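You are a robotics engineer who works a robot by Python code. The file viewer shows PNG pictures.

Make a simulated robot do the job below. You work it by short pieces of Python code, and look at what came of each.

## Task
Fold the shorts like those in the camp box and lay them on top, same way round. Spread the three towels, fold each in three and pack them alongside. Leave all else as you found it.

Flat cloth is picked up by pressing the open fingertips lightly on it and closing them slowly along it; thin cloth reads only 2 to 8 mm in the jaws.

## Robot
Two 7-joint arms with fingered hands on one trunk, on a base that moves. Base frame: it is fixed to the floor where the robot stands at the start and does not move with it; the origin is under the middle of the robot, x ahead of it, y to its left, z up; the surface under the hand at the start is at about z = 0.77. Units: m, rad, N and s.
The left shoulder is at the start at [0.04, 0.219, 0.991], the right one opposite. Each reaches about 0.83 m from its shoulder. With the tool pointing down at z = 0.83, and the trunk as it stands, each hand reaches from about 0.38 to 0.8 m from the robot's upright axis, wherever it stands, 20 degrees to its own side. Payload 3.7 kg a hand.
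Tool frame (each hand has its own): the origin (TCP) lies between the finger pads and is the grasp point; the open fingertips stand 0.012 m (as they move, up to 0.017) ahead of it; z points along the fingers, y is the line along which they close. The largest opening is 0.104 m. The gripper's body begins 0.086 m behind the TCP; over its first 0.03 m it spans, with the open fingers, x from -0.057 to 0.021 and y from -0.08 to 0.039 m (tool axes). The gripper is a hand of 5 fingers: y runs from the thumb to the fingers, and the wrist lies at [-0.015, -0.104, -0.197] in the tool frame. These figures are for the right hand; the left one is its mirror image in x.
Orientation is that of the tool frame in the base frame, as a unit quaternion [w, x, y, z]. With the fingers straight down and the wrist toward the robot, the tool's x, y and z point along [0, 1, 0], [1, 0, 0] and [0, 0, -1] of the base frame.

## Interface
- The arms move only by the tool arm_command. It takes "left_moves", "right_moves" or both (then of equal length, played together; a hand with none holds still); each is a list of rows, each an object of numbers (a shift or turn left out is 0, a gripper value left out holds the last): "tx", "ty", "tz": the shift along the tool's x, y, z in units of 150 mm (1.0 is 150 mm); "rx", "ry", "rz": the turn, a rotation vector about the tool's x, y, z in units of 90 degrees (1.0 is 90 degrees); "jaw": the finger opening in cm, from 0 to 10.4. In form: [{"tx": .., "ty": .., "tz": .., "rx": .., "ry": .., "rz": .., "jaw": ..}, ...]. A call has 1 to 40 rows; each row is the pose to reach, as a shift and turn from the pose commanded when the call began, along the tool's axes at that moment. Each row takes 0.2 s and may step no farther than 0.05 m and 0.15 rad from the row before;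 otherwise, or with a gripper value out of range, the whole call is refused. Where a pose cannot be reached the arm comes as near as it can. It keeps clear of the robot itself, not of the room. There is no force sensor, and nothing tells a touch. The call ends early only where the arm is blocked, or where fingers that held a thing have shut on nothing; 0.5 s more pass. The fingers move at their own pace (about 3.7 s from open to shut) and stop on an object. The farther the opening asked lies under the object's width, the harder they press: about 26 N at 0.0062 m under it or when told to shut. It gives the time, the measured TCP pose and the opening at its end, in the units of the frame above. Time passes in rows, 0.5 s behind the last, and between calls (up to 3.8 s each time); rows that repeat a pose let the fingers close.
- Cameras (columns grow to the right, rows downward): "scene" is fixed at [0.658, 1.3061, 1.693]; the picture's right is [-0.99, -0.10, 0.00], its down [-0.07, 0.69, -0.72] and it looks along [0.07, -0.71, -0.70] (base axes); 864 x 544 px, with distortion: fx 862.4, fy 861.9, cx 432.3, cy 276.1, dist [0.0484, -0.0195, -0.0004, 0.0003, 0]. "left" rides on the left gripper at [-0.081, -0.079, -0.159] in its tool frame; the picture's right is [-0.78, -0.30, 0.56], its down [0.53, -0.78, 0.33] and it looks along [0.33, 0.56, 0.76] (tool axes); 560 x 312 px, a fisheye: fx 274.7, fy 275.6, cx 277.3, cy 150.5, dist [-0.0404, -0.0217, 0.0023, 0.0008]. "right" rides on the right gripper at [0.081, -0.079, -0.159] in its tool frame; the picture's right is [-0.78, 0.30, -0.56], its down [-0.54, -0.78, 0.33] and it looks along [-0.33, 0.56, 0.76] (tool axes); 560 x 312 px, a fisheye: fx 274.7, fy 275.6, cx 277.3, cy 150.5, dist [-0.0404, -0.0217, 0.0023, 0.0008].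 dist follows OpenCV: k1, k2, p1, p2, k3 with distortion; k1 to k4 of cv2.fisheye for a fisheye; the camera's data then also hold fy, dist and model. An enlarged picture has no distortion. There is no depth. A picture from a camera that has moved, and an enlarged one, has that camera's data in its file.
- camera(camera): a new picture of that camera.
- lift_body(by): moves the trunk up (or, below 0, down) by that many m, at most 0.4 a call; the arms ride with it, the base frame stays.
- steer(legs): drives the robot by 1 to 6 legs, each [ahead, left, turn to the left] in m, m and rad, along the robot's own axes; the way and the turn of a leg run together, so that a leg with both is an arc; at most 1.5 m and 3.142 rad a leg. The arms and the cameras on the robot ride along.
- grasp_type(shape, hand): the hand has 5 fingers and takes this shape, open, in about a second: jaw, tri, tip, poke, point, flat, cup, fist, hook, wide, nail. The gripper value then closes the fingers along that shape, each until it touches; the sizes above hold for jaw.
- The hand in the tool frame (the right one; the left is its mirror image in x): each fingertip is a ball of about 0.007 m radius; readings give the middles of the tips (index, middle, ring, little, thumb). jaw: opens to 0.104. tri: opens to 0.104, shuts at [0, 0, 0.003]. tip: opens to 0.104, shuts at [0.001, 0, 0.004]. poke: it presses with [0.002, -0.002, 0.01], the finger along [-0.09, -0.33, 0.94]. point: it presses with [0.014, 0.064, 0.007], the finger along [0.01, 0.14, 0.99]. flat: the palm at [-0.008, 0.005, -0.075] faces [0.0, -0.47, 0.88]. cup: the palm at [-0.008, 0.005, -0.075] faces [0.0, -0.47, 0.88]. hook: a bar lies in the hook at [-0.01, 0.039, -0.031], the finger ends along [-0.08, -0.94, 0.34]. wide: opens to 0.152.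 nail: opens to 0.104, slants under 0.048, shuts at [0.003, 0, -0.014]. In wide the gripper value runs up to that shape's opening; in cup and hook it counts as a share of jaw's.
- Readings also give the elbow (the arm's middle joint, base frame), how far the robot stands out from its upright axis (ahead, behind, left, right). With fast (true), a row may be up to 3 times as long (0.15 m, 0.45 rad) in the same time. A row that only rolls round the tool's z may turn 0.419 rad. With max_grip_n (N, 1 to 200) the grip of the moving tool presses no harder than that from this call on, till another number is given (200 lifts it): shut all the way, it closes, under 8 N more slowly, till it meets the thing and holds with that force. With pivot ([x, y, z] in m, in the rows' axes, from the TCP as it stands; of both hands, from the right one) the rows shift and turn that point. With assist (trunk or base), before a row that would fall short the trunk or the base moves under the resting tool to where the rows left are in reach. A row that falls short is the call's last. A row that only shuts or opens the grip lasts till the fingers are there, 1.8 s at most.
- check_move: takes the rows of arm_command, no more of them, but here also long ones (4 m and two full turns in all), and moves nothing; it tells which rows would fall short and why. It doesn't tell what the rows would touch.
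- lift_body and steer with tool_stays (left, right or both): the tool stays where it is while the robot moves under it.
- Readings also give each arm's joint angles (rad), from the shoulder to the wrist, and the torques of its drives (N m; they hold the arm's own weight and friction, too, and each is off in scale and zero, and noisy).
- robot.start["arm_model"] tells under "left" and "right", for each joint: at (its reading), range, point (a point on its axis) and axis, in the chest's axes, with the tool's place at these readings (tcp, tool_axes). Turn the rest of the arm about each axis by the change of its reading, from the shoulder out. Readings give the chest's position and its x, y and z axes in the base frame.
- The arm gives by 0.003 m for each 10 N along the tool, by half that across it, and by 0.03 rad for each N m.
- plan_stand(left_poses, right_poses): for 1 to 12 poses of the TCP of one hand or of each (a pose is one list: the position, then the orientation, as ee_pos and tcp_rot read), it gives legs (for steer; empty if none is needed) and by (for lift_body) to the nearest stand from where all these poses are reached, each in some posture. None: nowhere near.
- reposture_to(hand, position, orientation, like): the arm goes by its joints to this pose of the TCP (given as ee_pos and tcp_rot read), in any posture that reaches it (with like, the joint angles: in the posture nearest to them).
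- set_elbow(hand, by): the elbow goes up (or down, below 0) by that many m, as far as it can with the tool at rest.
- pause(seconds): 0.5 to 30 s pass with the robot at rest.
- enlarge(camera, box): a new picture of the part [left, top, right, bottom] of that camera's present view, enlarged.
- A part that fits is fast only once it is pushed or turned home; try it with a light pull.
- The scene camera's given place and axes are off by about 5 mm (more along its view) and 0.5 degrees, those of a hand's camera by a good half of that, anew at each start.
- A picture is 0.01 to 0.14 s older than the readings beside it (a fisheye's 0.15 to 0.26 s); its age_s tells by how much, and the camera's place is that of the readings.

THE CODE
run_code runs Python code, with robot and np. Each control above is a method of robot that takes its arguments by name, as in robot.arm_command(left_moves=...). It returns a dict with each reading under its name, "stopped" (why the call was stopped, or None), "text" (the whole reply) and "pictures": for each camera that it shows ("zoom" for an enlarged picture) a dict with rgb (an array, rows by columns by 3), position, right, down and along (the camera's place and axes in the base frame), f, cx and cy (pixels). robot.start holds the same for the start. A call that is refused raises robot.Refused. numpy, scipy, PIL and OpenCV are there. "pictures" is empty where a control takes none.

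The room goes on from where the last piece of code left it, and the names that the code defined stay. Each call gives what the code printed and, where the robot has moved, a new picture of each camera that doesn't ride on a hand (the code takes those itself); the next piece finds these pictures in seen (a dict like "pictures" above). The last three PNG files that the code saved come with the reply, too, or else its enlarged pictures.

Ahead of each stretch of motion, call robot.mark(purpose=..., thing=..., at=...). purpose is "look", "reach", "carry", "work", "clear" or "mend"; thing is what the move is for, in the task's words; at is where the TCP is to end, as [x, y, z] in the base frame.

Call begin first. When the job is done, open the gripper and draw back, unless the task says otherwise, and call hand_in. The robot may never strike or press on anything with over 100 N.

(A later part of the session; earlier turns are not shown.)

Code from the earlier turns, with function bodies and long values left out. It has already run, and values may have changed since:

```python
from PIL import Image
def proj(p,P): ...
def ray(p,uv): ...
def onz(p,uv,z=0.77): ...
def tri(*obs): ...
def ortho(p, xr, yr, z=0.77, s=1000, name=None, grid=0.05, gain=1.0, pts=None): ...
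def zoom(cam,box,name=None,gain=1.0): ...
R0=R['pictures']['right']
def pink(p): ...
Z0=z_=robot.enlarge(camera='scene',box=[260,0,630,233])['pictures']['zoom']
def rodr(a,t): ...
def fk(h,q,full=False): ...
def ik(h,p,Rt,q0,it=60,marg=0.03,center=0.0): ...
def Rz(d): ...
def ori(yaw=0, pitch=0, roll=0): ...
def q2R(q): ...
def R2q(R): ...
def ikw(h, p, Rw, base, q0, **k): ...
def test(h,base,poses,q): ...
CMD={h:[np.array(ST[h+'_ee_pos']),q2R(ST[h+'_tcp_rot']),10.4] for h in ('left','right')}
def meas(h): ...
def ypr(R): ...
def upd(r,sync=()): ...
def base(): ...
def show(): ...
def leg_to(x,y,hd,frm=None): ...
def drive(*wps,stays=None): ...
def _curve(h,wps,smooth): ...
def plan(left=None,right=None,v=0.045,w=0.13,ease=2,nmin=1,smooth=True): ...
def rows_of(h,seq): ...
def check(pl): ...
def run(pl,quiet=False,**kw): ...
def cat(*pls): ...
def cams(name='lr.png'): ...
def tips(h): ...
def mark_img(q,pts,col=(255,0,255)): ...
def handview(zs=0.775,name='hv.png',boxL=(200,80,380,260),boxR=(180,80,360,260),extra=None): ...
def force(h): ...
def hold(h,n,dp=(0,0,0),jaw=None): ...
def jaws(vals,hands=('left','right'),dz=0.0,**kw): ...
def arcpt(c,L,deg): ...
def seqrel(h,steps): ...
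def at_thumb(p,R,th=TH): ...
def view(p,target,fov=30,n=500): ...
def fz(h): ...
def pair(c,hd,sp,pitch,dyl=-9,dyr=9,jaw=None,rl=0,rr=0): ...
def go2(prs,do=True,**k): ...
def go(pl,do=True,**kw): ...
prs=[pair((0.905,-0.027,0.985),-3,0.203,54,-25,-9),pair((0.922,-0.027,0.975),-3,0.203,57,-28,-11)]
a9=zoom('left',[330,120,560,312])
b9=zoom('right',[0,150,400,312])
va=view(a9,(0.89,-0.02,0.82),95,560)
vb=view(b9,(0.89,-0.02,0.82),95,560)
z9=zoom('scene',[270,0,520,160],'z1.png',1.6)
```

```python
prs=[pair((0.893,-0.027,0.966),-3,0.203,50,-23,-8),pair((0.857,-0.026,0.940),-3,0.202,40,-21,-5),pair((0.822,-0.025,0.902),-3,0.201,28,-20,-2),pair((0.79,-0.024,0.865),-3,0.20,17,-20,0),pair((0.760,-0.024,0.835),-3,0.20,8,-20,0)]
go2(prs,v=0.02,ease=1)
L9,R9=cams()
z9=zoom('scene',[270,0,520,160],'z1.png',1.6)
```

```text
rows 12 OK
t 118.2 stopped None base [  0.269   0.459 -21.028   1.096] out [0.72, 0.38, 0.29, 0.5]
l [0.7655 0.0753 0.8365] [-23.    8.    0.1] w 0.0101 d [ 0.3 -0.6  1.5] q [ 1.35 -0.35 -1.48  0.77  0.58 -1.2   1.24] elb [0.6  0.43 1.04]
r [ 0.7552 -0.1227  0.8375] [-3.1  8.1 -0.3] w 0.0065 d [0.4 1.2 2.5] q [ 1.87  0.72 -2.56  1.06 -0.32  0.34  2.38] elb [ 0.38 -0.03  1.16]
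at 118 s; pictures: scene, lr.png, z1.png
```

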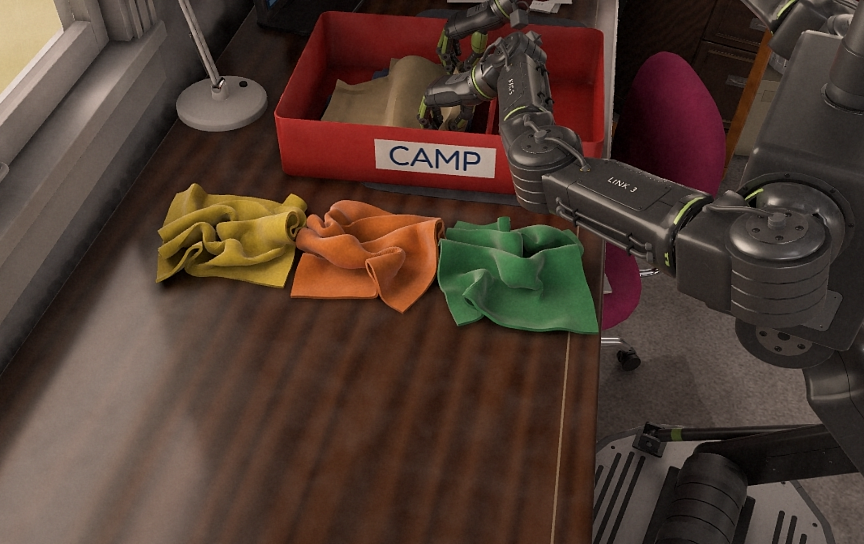

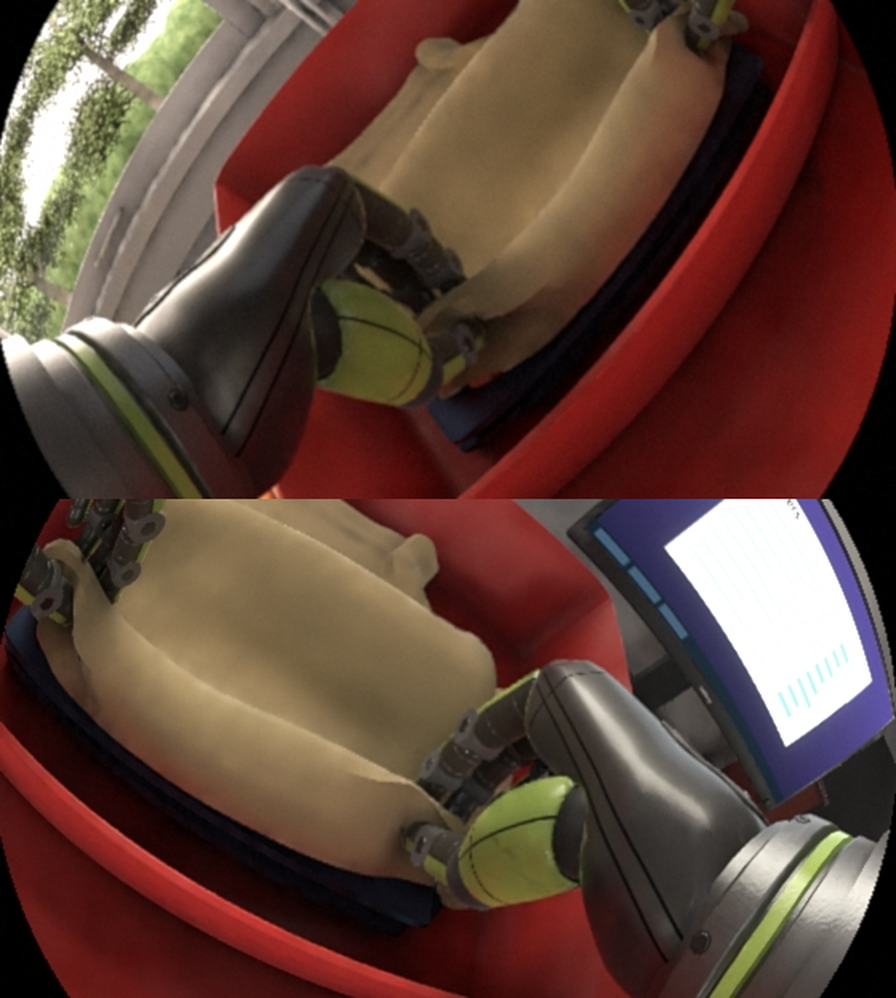

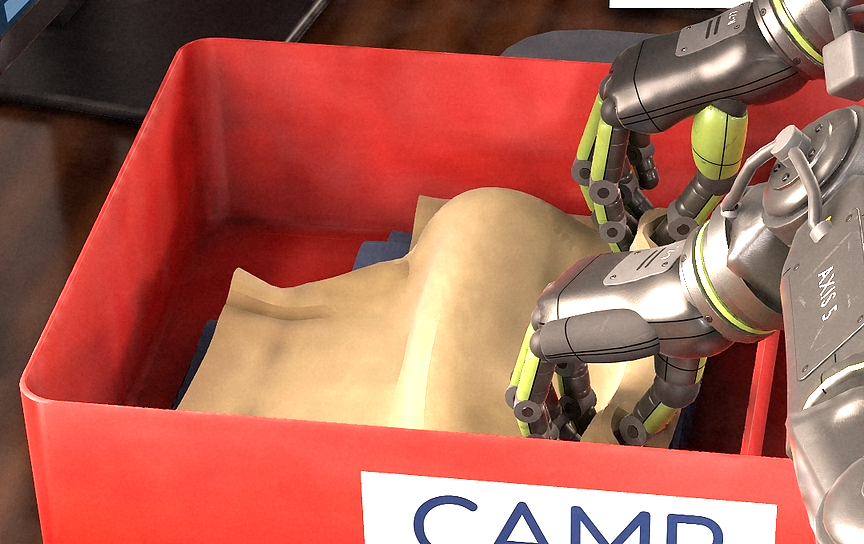

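```python
def ony(p,uv,y):
    d=ray(p,uv); return p['position']+d*(y-p['position'][1])/d[1]
def onx(p,uv,x):
    d=ray(p,uv); return p['position']+d*(x-p['position'][0])/d[0]
print(ony(R0,(308/2,48/2),0.15),ony(Z0,(564,95),-0.198))
for z in (0.855,0.865,0.875): print(z,onz(L9,(640/1.6,350/1.6),z),onz(L9,(760/1.6,170/1.6),z),onz(R9,(160/1.6,(885-499)/1.6),z),onz(R9,(370/1.6,(985-499)/1.6),z))
print('hem corner',onz(z9,(418,197),0.81),'hump',ony(z9,(490,188),-0.14))
```

```text
[0.6872 0.15   0.8636] [ 0.6796 -0.198   0.8588]
0.855 [0.6842 0.034  0.855 ] [ 0.6832 -0.0386  0.855 ] [ 0.6769 -0.0292  0.855 ] [ 0.6746 -0.0999  0.855 ]
0.865 [0.6809 0.0344 0.865 ] [ 0.68   -0.0326  0.865 ] [ 0.6755 -0.0297  0.865 ] [ 0.6735 -0.0948  0.865 ]
0.875 [0.6776 0.0348 0.875 ] [ 0.6768 -0.0265  0.875 ] [ 0.6742 -0.0302  0.875 ] [ 0.6723 -0.0898  0.875 ]
hem corner [ 0.8944 -0.1962  0.81  ] hump [ 0.8452 -0.14    0.851 ]
at 118 s; pictures: none, as the robot has not moved
```

```python
prs=[pair((0.742,-0.022,0.858),-3,0.20,6,-18,0),pair((0.716,-0.020,0.872),-3,0.20,4,-17,0)]
go2(prs,v=0.015,ease=1)
L9,R9=cams()
z9=zoom('scene',[270,0,520,160],'z1.png',1.6)
```

```text
rows 5 OK
t 120.2 stopped None base [  0.269   0.458 -21.028   1.096] out [0.68, 0.38, 0.29, 0.52]
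l [0.7215 0.0787 0.8721] [-20.2   4.1   0.1] w 0.0101 d [ 0.3 -1.2  0.1] q [ 1.44 -0.35 -1.49  0.91  0.7  -1.39  1.32] elb [0.61 0.43 1.06]
r [ 0.7108 -0.1192  0.8723] [-3.   4.1 -0.2] w 0.0059 d [0.  0.7 0.3] q [ 2.06  0.83 -2.59  1.26 -0.7   0.42  2.71] elb [ 0.34 -0.04  1.19]
at 120 s; pictures: scene, lr.png, z1.png
```

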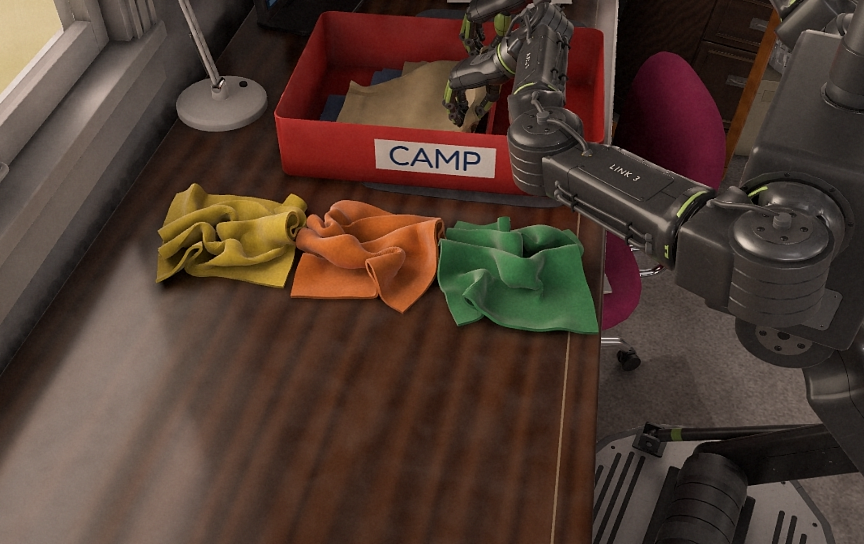

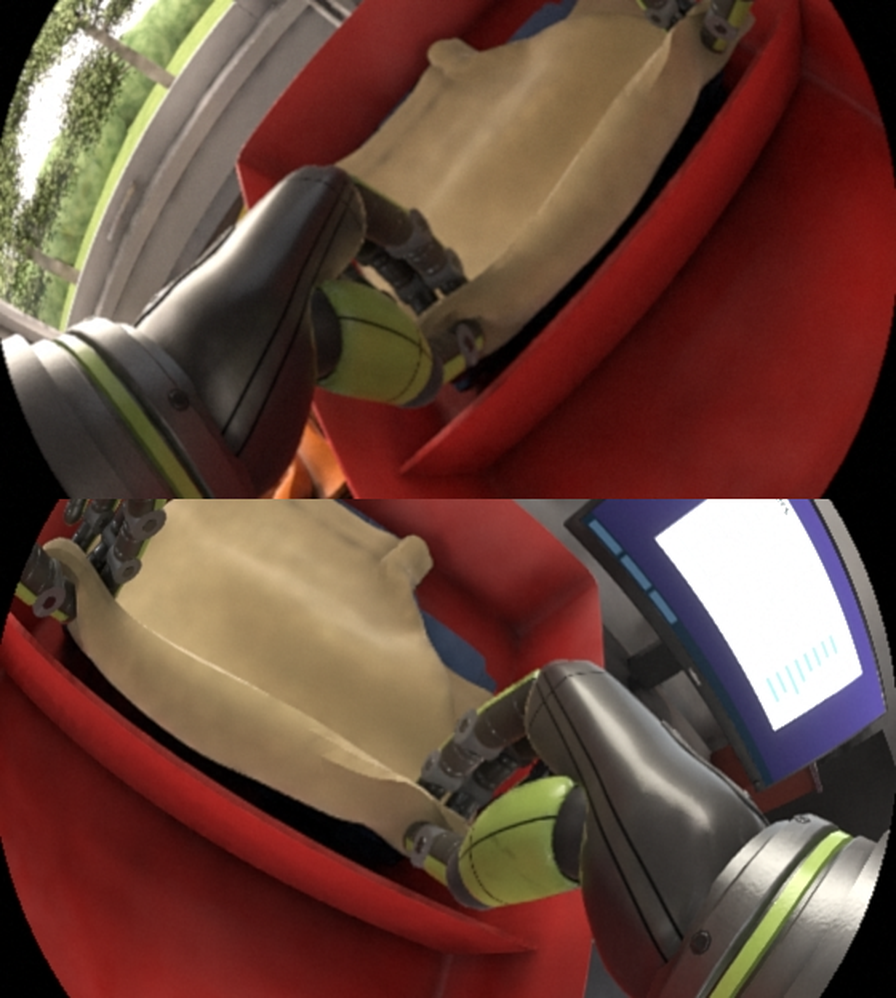

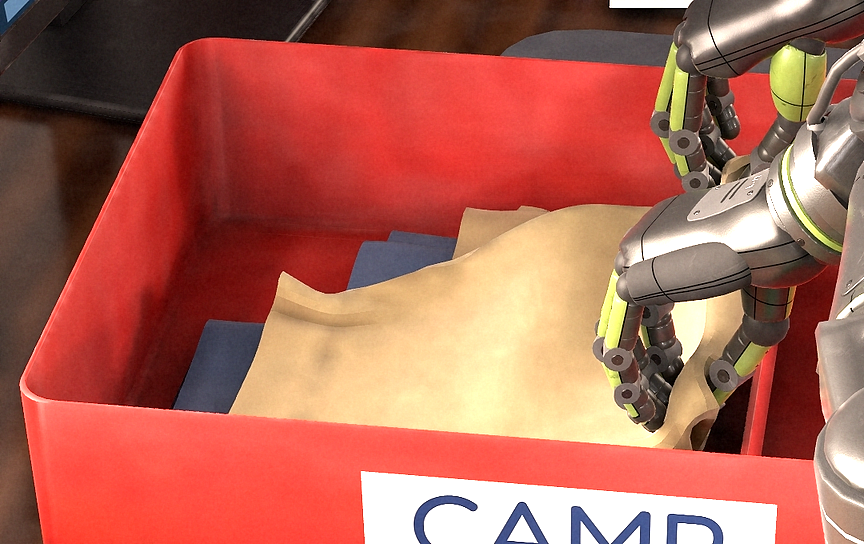

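```python
prs=[pair((0.722,-0.019,0.855),-3,0.20,3,-17,0),pair((0.733,-0.018,0.835),-3,0.20,4,-17,0),pair((0.752,-0.018,0.826),-3,0.20,8,-19,0)]
go2(prs,v=0.012,ease=1)
L9,R9=cams()
z9=zoom('scene',[270,0,520,160],'z1.png',1.6)
```

```text
rows 6 OK
t 121.9 stopped None base [  0.266   0.46  -21.085   1.096] out [0.7, 0.38, 0.28, 0.51]
l [0.7534 0.0794 0.8313] [-22.4   8.1  -0.5] w 0.0104 d [-3.8 -2.5  5.3] q [ 1.36 -0.32 -1.55  0.84  0.61 -1.22  1.31] elb [0.61 0.44 1.04]
r [ 0.7453 -0.1174  0.8305] [-2.9  8.  -0. ] w 0.0059 d [-1.5  0.5  4.5] q [ 1.79  0.8  -2.36  1.1  -0.71  0.36  2.63] elb [ 0.36 -0.04  1.13]
at 123 s; pictures: scene, lr.png, z1.png
```

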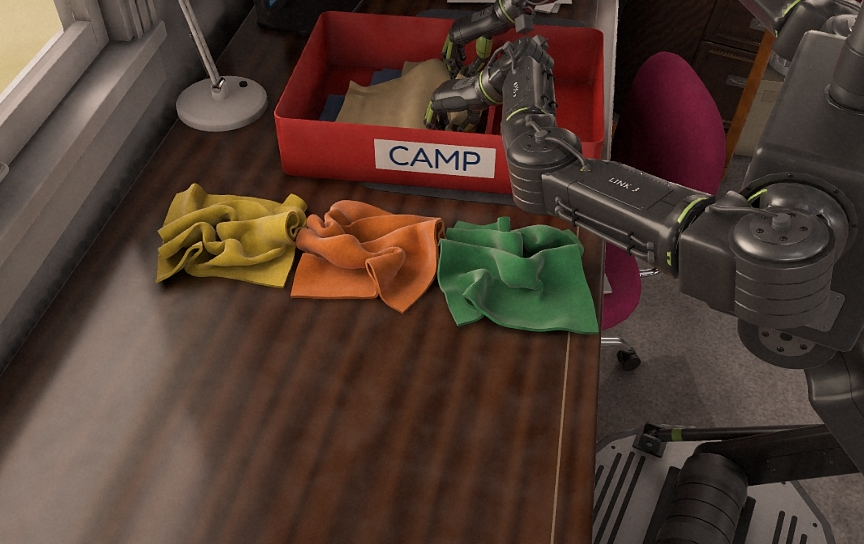

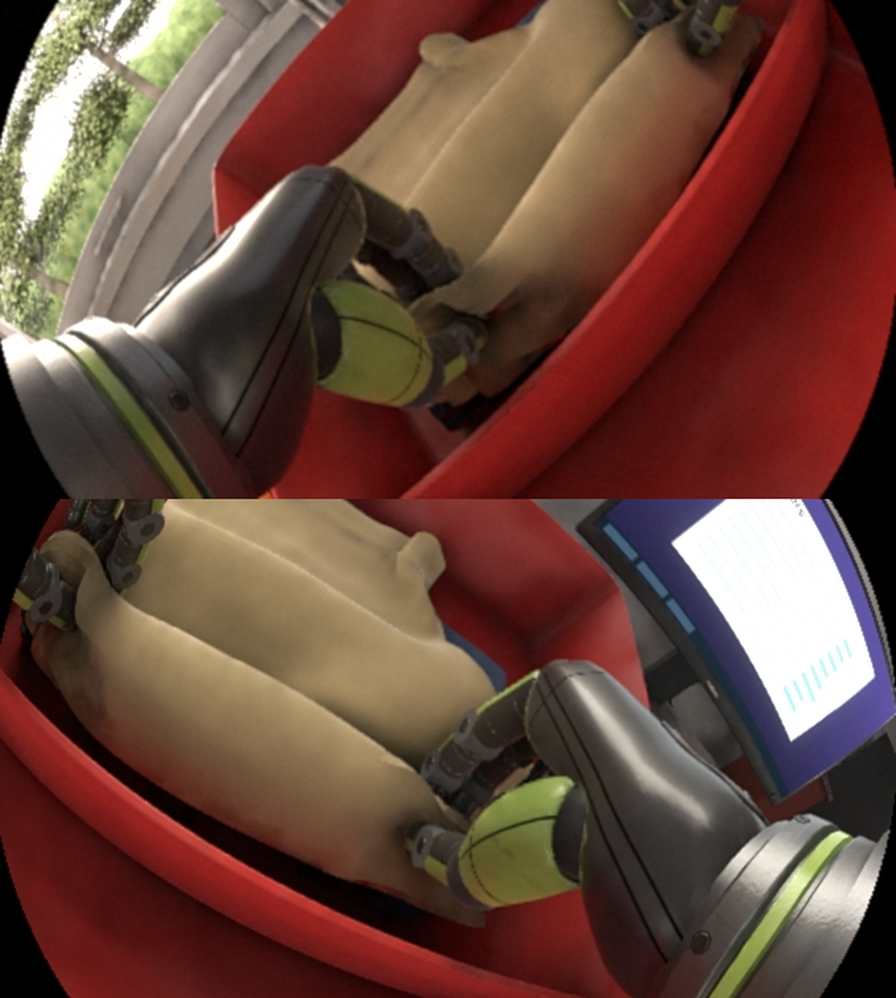

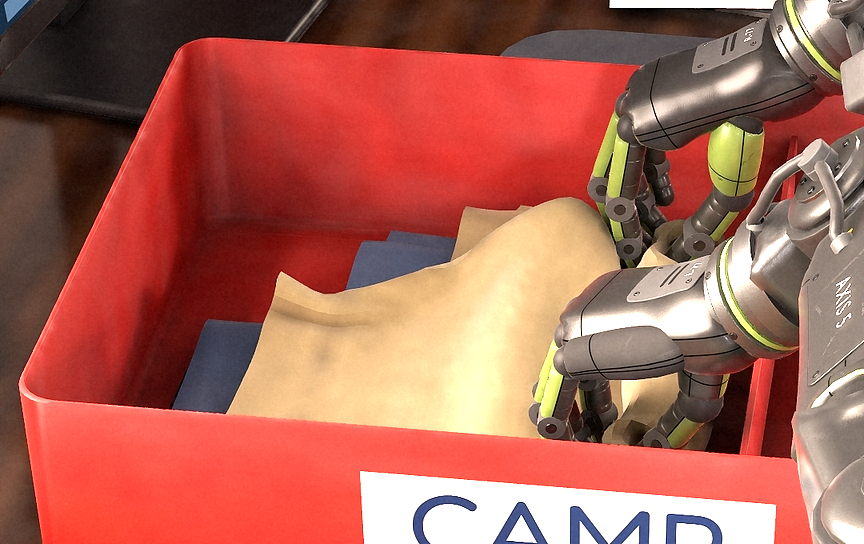

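```python
robot.mark(purpose='mend',thing='shorts',at=[0.737,-0.122,0.852])
prs=[pair((0.755,-0.02,0.87),-3,0.20,14,-20,0),pair((0.82,-0.027,0.955),-3,0.202,38,-21,-5),pair((0.865,-0.033,1.04),-3,0.204,58,-23,-9),pair((0.895,-0.037,1.088),-3,0.205,68,-28,-13),pair((0.946,-0.037,1.086),-3,0.205,71,-36,-18)]
pl=plan(left=[p[0] for p in prs],right=[p[1] for p in prs],v=[0.025,0.035,0.035,0.025,0.018])
go(pl)
L9,R9=cams()
z9=zoom('scene',[270,0,520,160],'z1.png',1.6)
```

```text
rows 15 OK
t 126.5 stopped None base [  0.271   0.458 -21.028   1.101] out [0.86, 0.38, 0.28, 0.41]
l [0.9519 0.0626 1.0866] [-39.2  71.    0.3] w 0.0103 d [ 0.5 -2.8  0.6] q [ 1.5  -0.18 -1.64  0.58 -0.75 -0.59  2.28] elb [0.64 0.47 1.08]
r [ 0.9416 -0.139   1.0856] [-20.9  71.1  -0.1] w 0.0058 d [ 1.   0.4 -0.4] q [ 1.46  0.49 -1.47  0.62 -1.35 -0.39  2.8 ] elb [0.45 0.02 1.07]
at 129 s; pictures: scene, lr.png, z1.png
```

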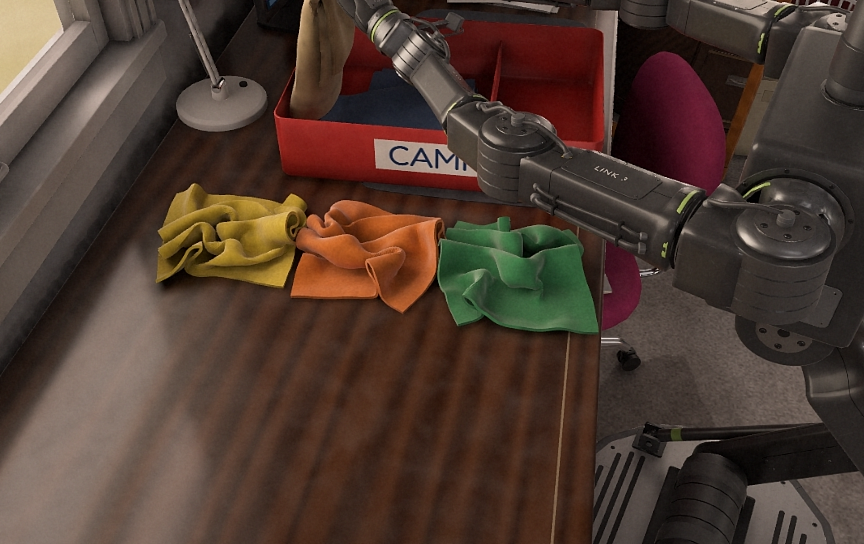

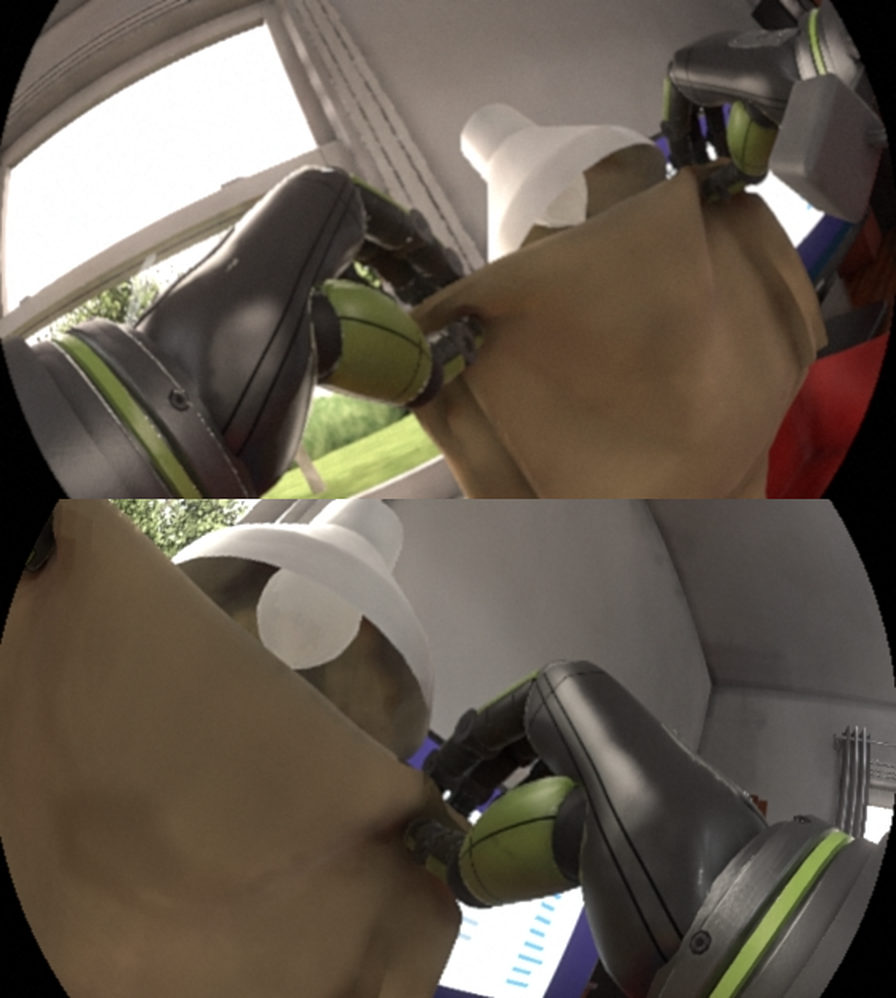

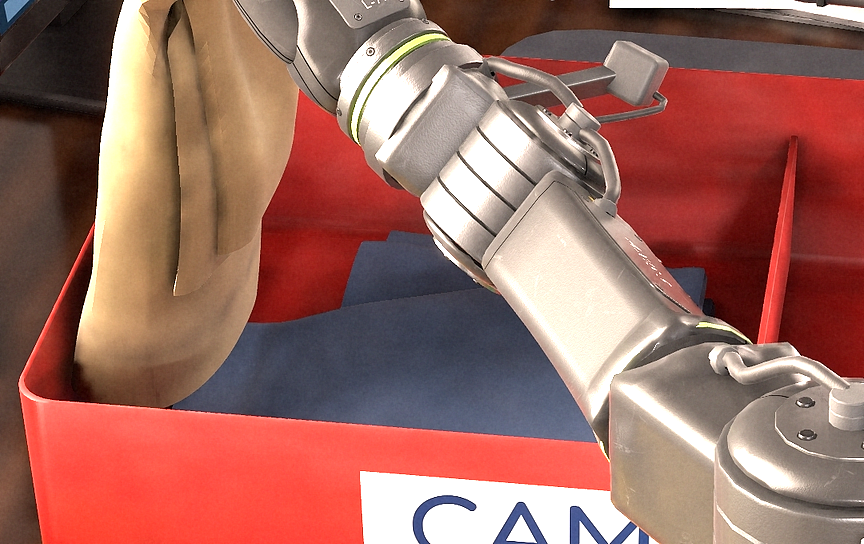

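```python
robot.mark(purpose='carry',thing='shorts',at=[0.742,-0.122,0.85])
prs=[pair((0.940,-0.034,1.060),-3,0.205,68,-33,-16),pair((0.922,-0.029,1.022),-3,0.204,61,-28,-12),pair((0.906,-0.025,0.978),-3,0.203,53,-25,-9),pair((0.865,-0.023,0.945),-3,0.202,42,-21,-6),pair((0.82,-0.021,0.905),-3,0.201,28,-20,-4),pair((0.778,-0.020,0.870),-3,0.20,16,-20,-3)]
go2(prs,v=0.02,ease=1)
L9,R9=cams()
z9=zoom('scene',[270,0,520,160],'z1.png',1.6)
```

```text
rows 15 OK
t 132.4 stopped None base [  0.27    0.459 -21.028   1.102] out [0.73, 0.38, 0.28, 0.52]
l [0.7826 0.0789 0.8709] [-23.1  15.9  -0. ] w 0.0103 d [-0.6 -1.   0.9] q [ 1.36 -0.28 -1.48  0.92  0.43 -1.23  1.31] elb [0.62 0.45 1.04]
r [ 0.7727 -0.1199  0.8703] [-6.1 16.3 -0.1] w 0.0058 d [-0.1 -0.   0.3] q [ 1.84  0.82 -2.34  1.16 -0.83  0.22  2.78] elb [ 0.35 -0.04  1.15]
at 133 s; pictures: scene, lr.png, z1.png
```

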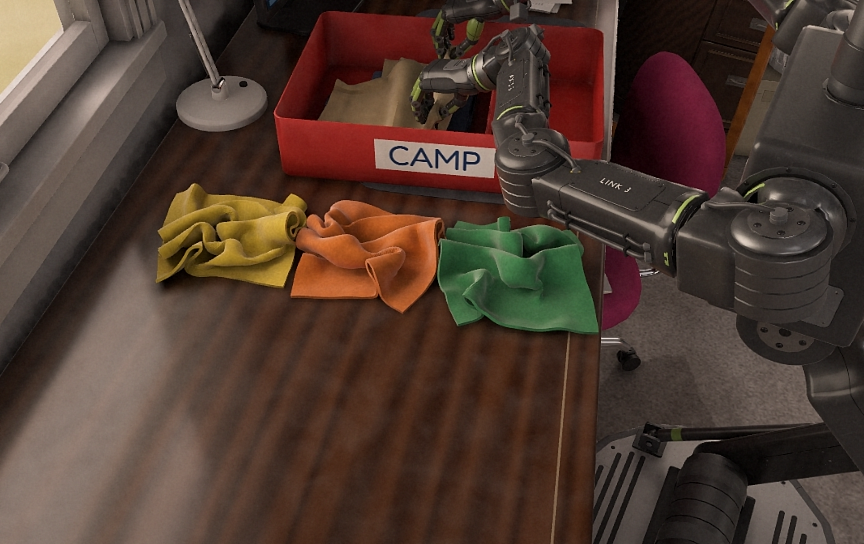

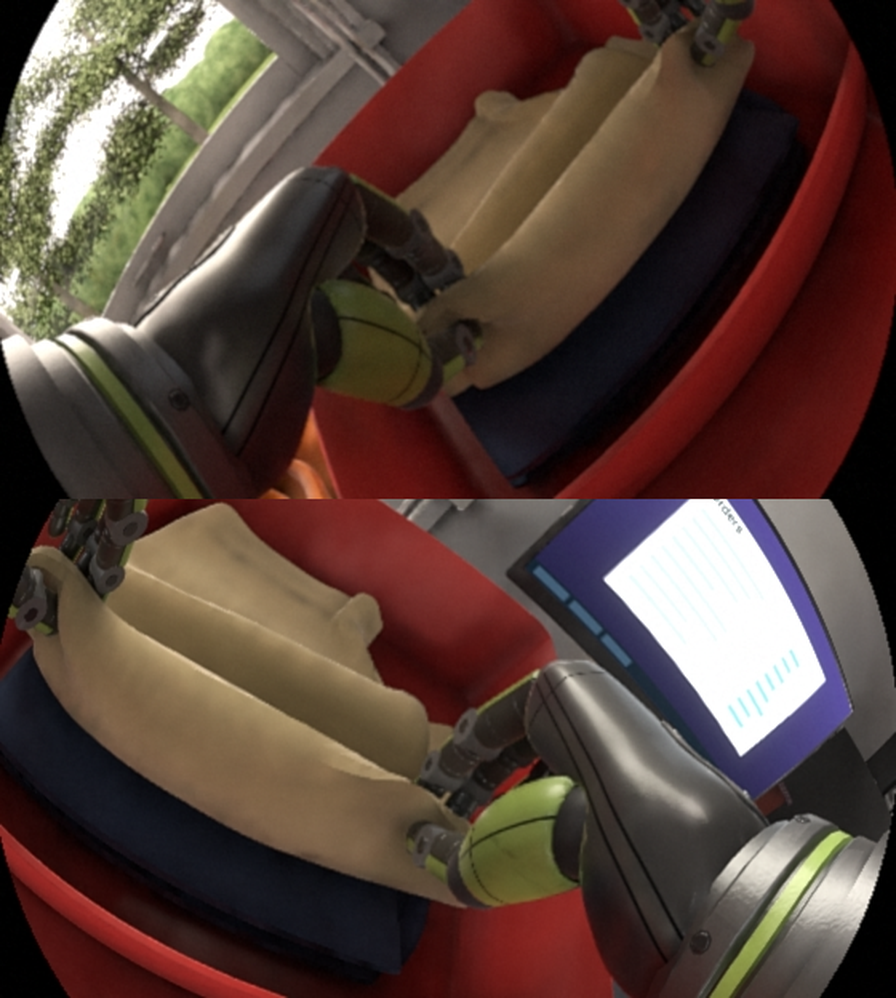

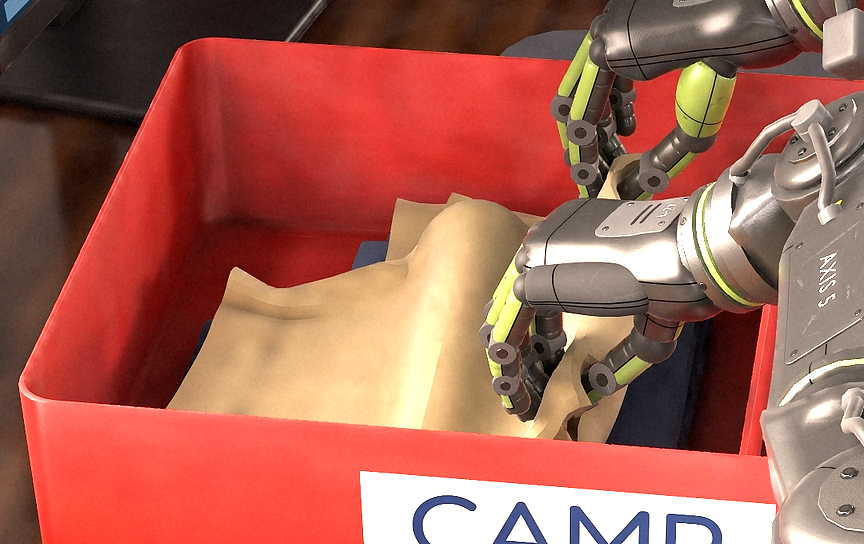

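```python
prs=[pair((0.742,-0.019,0.856),-3,0.20,9,-19,-3)]
go2(prs,v=0.014,ease=1)
L9,R9=cams()
z9=zoom('scene',[270,0,520,160],'z1.png',1.6)
```

```text
rows 4 OK
t 133.7 stopped None base [  0.27    0.458 -21.028   1.102] out [0.7, 0.38, 0.28, 0.52]
l [0.7478 0.0797 0.8565] [-22.1   9.1  -0.2] w 0.0101 d [ 0.6 -1.2  0.5] q [ 1.37 -0.31 -1.5   0.92  0.56 -1.3   1.32] elb [0.61 0.44 1.05]
r [ 0.7365 -0.1188  0.8559] [-6.   9.  -0.1] w 0.0058 d [-0.3  0.1 -0.1] q [ 1.92  0.84 -2.46  1.23 -0.86  0.3   2.85] elb [ 0.34 -0.04  1.16]
at 134 s; pictures: scene, lr.png, z1.png
```

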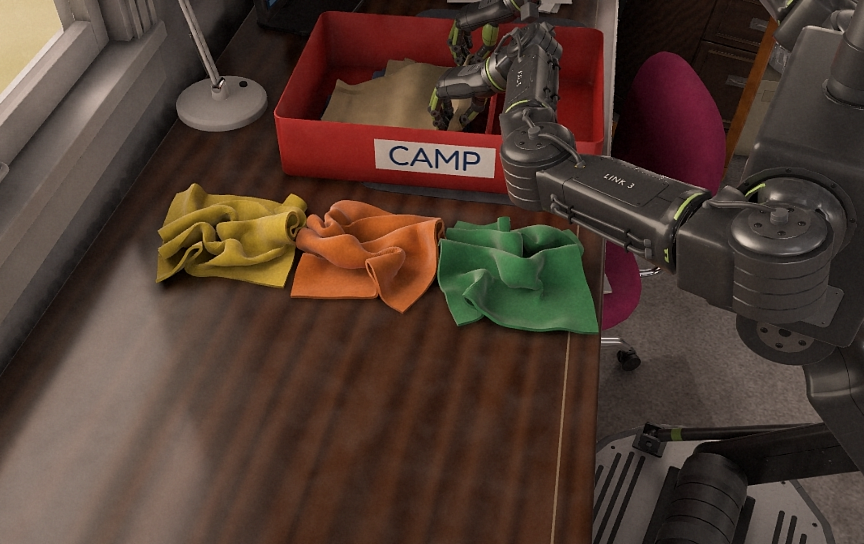

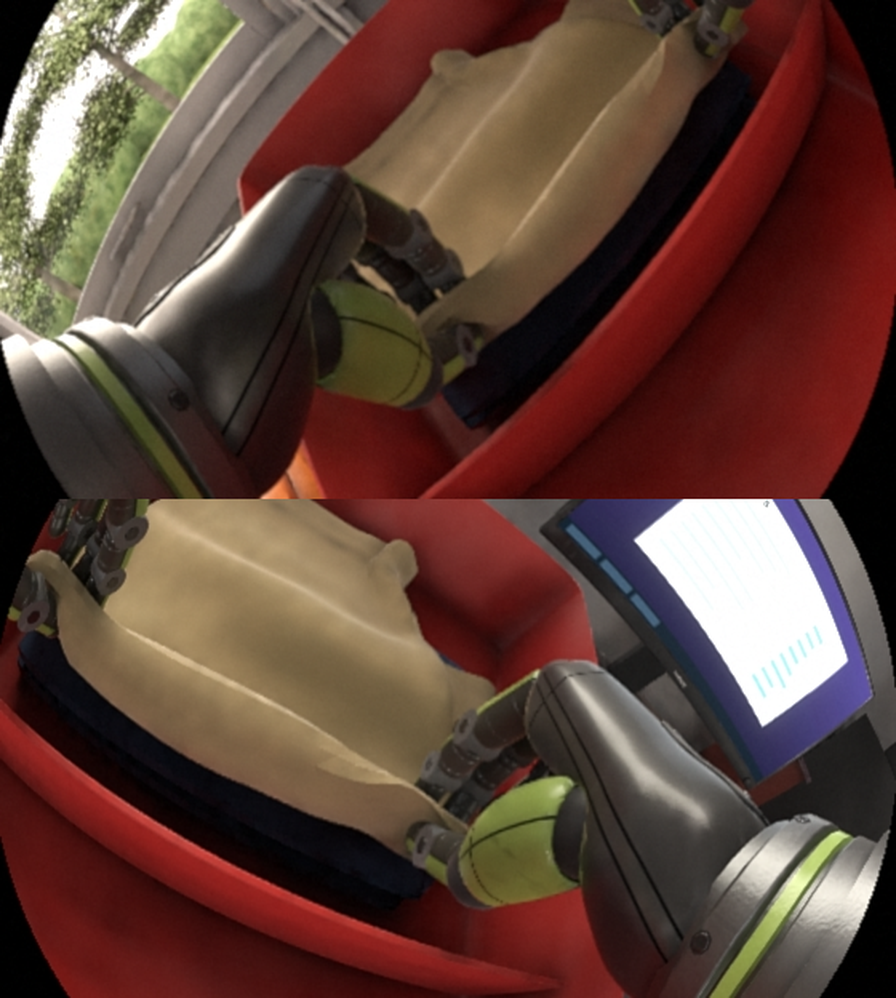

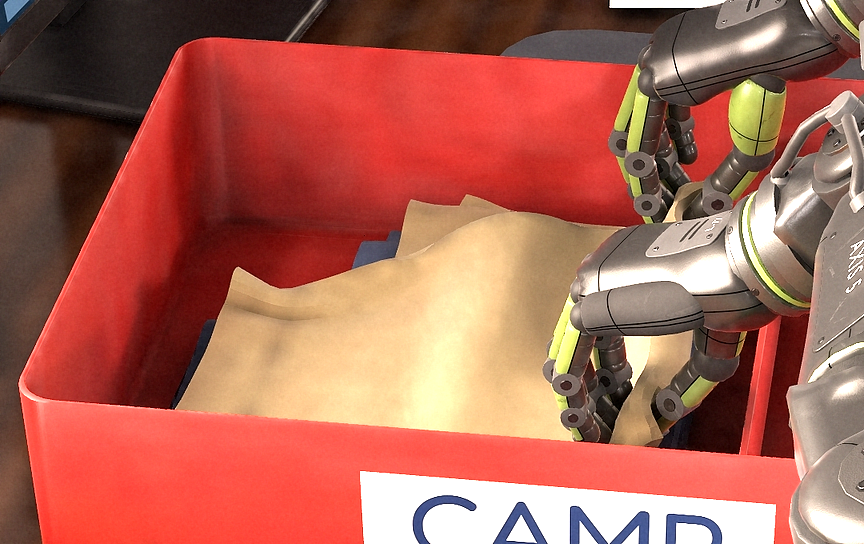

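```python
robot.mark(purpose='clear',thing='shorts',at=[0.70,-0.10,0.98])
steps=[((0,0,0.0),None,2.5),((0,0,0.002),None,4.0),((0,0,0.004),None,4.5),((-0.001,0,0.008),None,4.5),((-0.002,0,0.016),None,4.5),((-0.004,0,0.03),None,4.5),((-0.008,0.002,0.05),None,4.5),((-0.014,0.006,0.075),None,4.5),((-0.022,0.012,0.10),None,4.5),((-0.03,0.02,0.12),None,4.5)]
go({h:seqrel(h,steps) for h in CMD})
L9,R9=cams()
z9=zoom('scene',[270,0,520,160],'z1.png',1.6)
```

```text
rows 10 right hand would fall short: row 10 (row 10: joint 3, 7 at its end (1 is at the shoulder); short by 0.012 m and 0.0 rad; another posture of the arm reaches the last pose; with assist the robot looks for a place from which the rows are in reach)
left fingertips at the last pose, as now bent (base frame): [[0.726, 0.089, 0.975], [0.732, 0.106, 0.975], [0.735, 0.123, 0.978], [0.74, 0.136, 0.99], [0.71, 0.101, 0.974]]
right fingertips at the last pose, as now bent (base frame): [[0.719, -0.093, 0.974], [0.717, -0.11, 0.974], [0.71, -0.127, 0.977], [0.707, -0.142, 0.989], [0.7, -0.097, 0.973]]
at 134 s; pictures: scene, lr.png, z1.png
```

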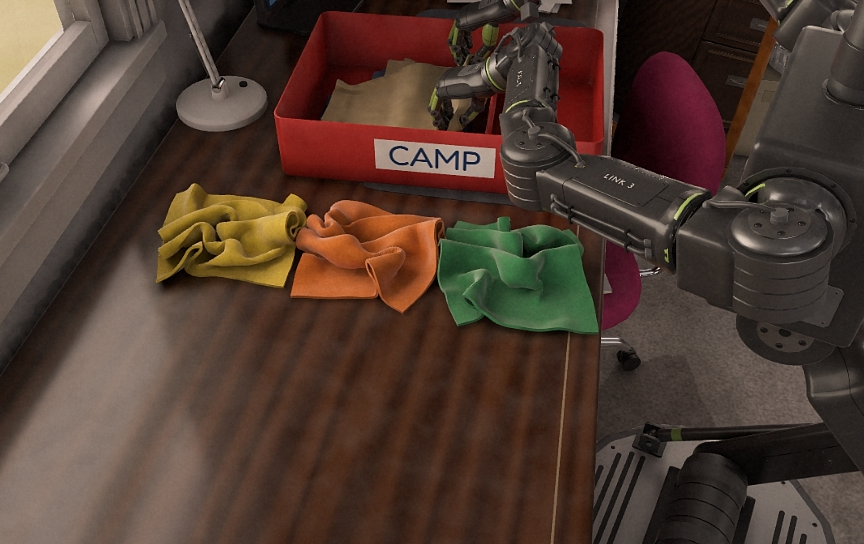

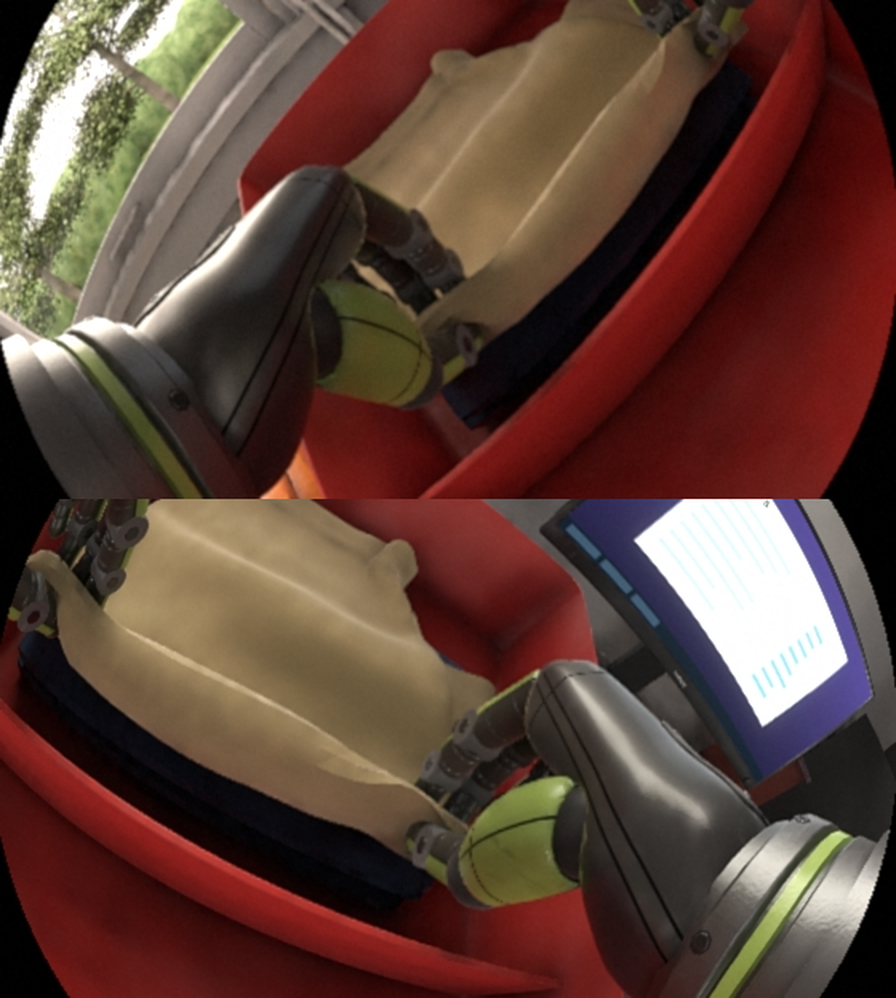

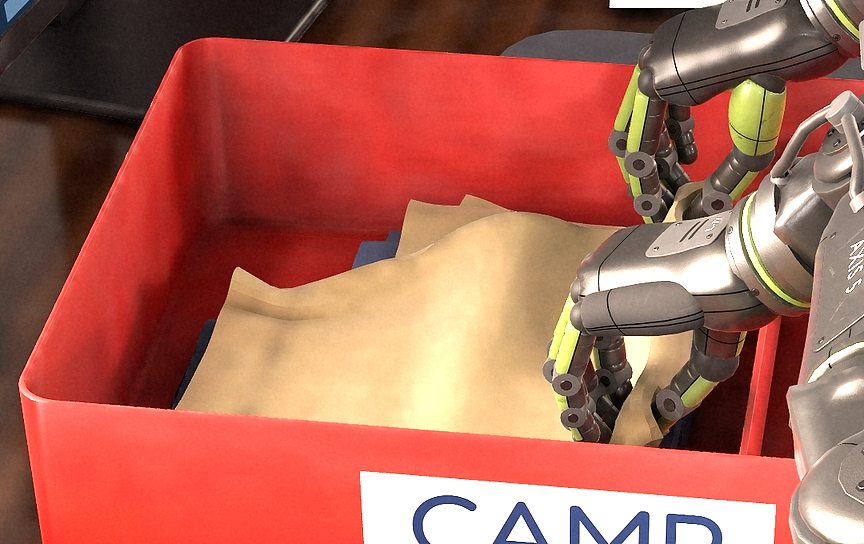

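```python
steps=[((0,0,0.0),None,2.5),((0,0,0.002),None,4.0),((0,0,0.004),None,4.5),((-0.001,0,0.008),None,4.5),((-0.002,0,0.016),None,4.5),((-0.003,0,0.03),None,4.5),((-0.004,0.0,0.05),None,4.5),((-0.004,0.0,0.075),None,4.5),((-0.004,0.0,0.095),None,4.5)]
go({h:seqrel(h,steps) for h in CMD})
L9,R9=cams()
z9=zoom('scene',[270,0,520,160],'z1.png',1.6)
```

```text
rows 9 OK
t 136.9 stopped None base [  0.269   0.458 -21.028   1.102] out [0.7, 0.38, 0.28, 0.53]
l [0.7429 0.08   0.9515] [-22.1   9.1  -0.3] w 0.043 d [-0.3 -0.9  0.5] q [ 1.6  -0.3  -1.51  0.97  0.8  -1.38  1.3 ] elb [0.62 0.44 1.11]
r [ 0.7323 -0.119   0.9509] [-6.   8.9 -0. ] w 0.0448 d [-0.5 -0.1 -0.1] q [ 2.16  0.84 -2.51  1.26 -0.88  0.47  2.92] elb [ 0.32 -0.04  1.21]
at 137 s; pictures: scene, lr.png, z1.png
```

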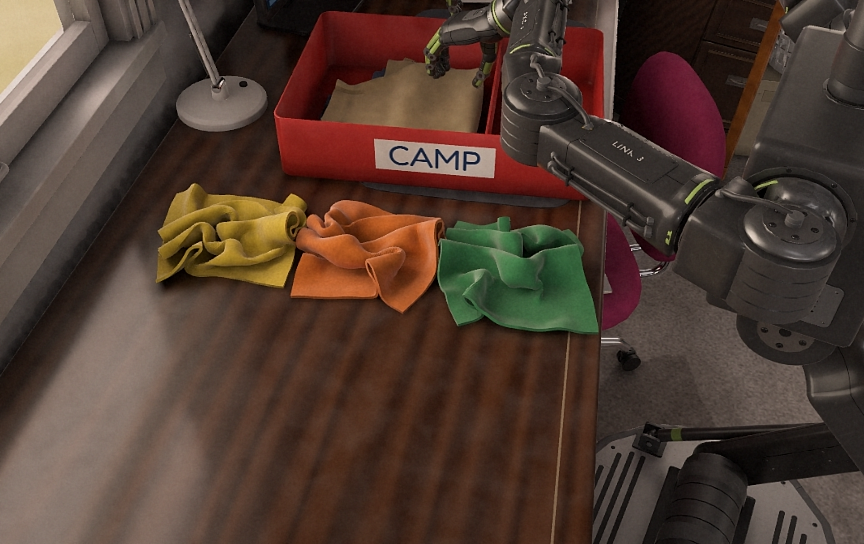

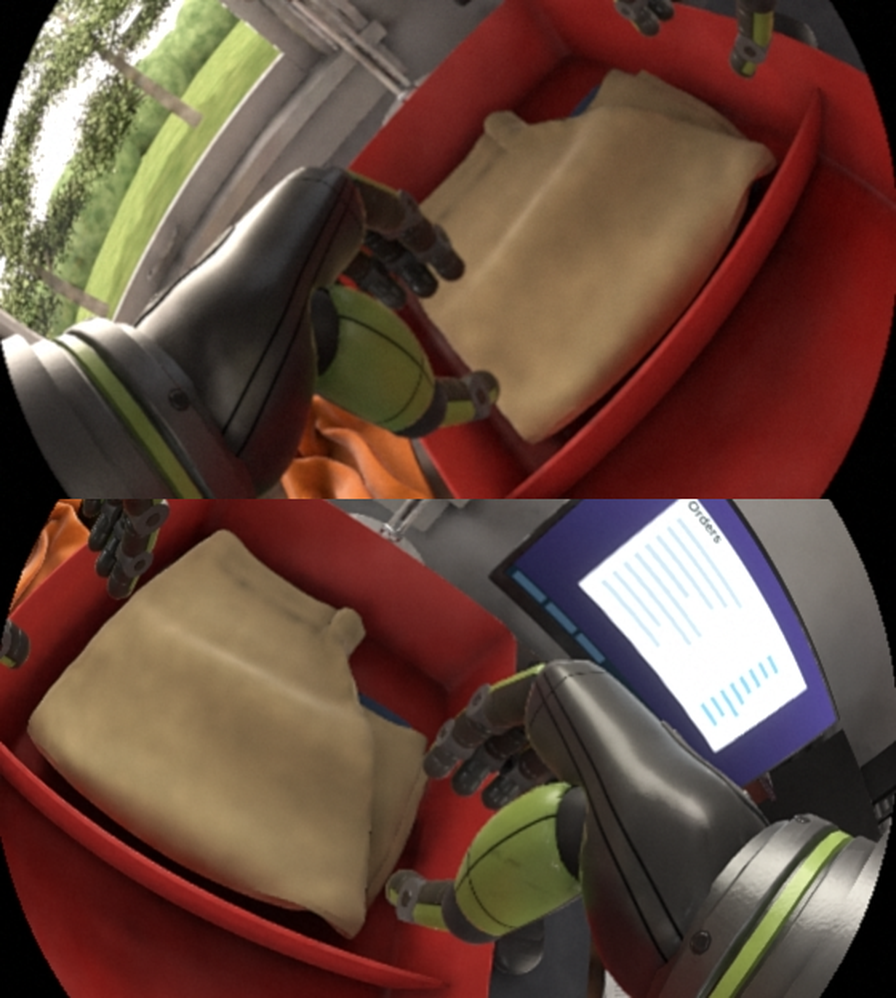

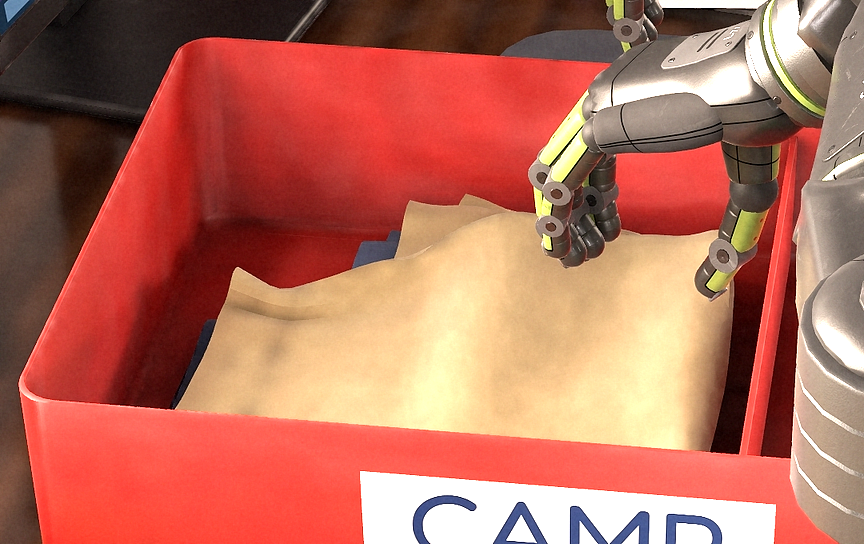

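```python
ortho(R9,(0.62,1.08),(-0.26,0.2),z=0.82,s=1300,name='o1.png',gain=1.3)
t1=zoom('scene',[430,200,620,345],'z1.png',1.4)
t2=zoom('scene',[145,170,455,325],'z2.png',1.4)
```

```text
at 137 s; pictures: o1.png, z1.png, z2.png
```

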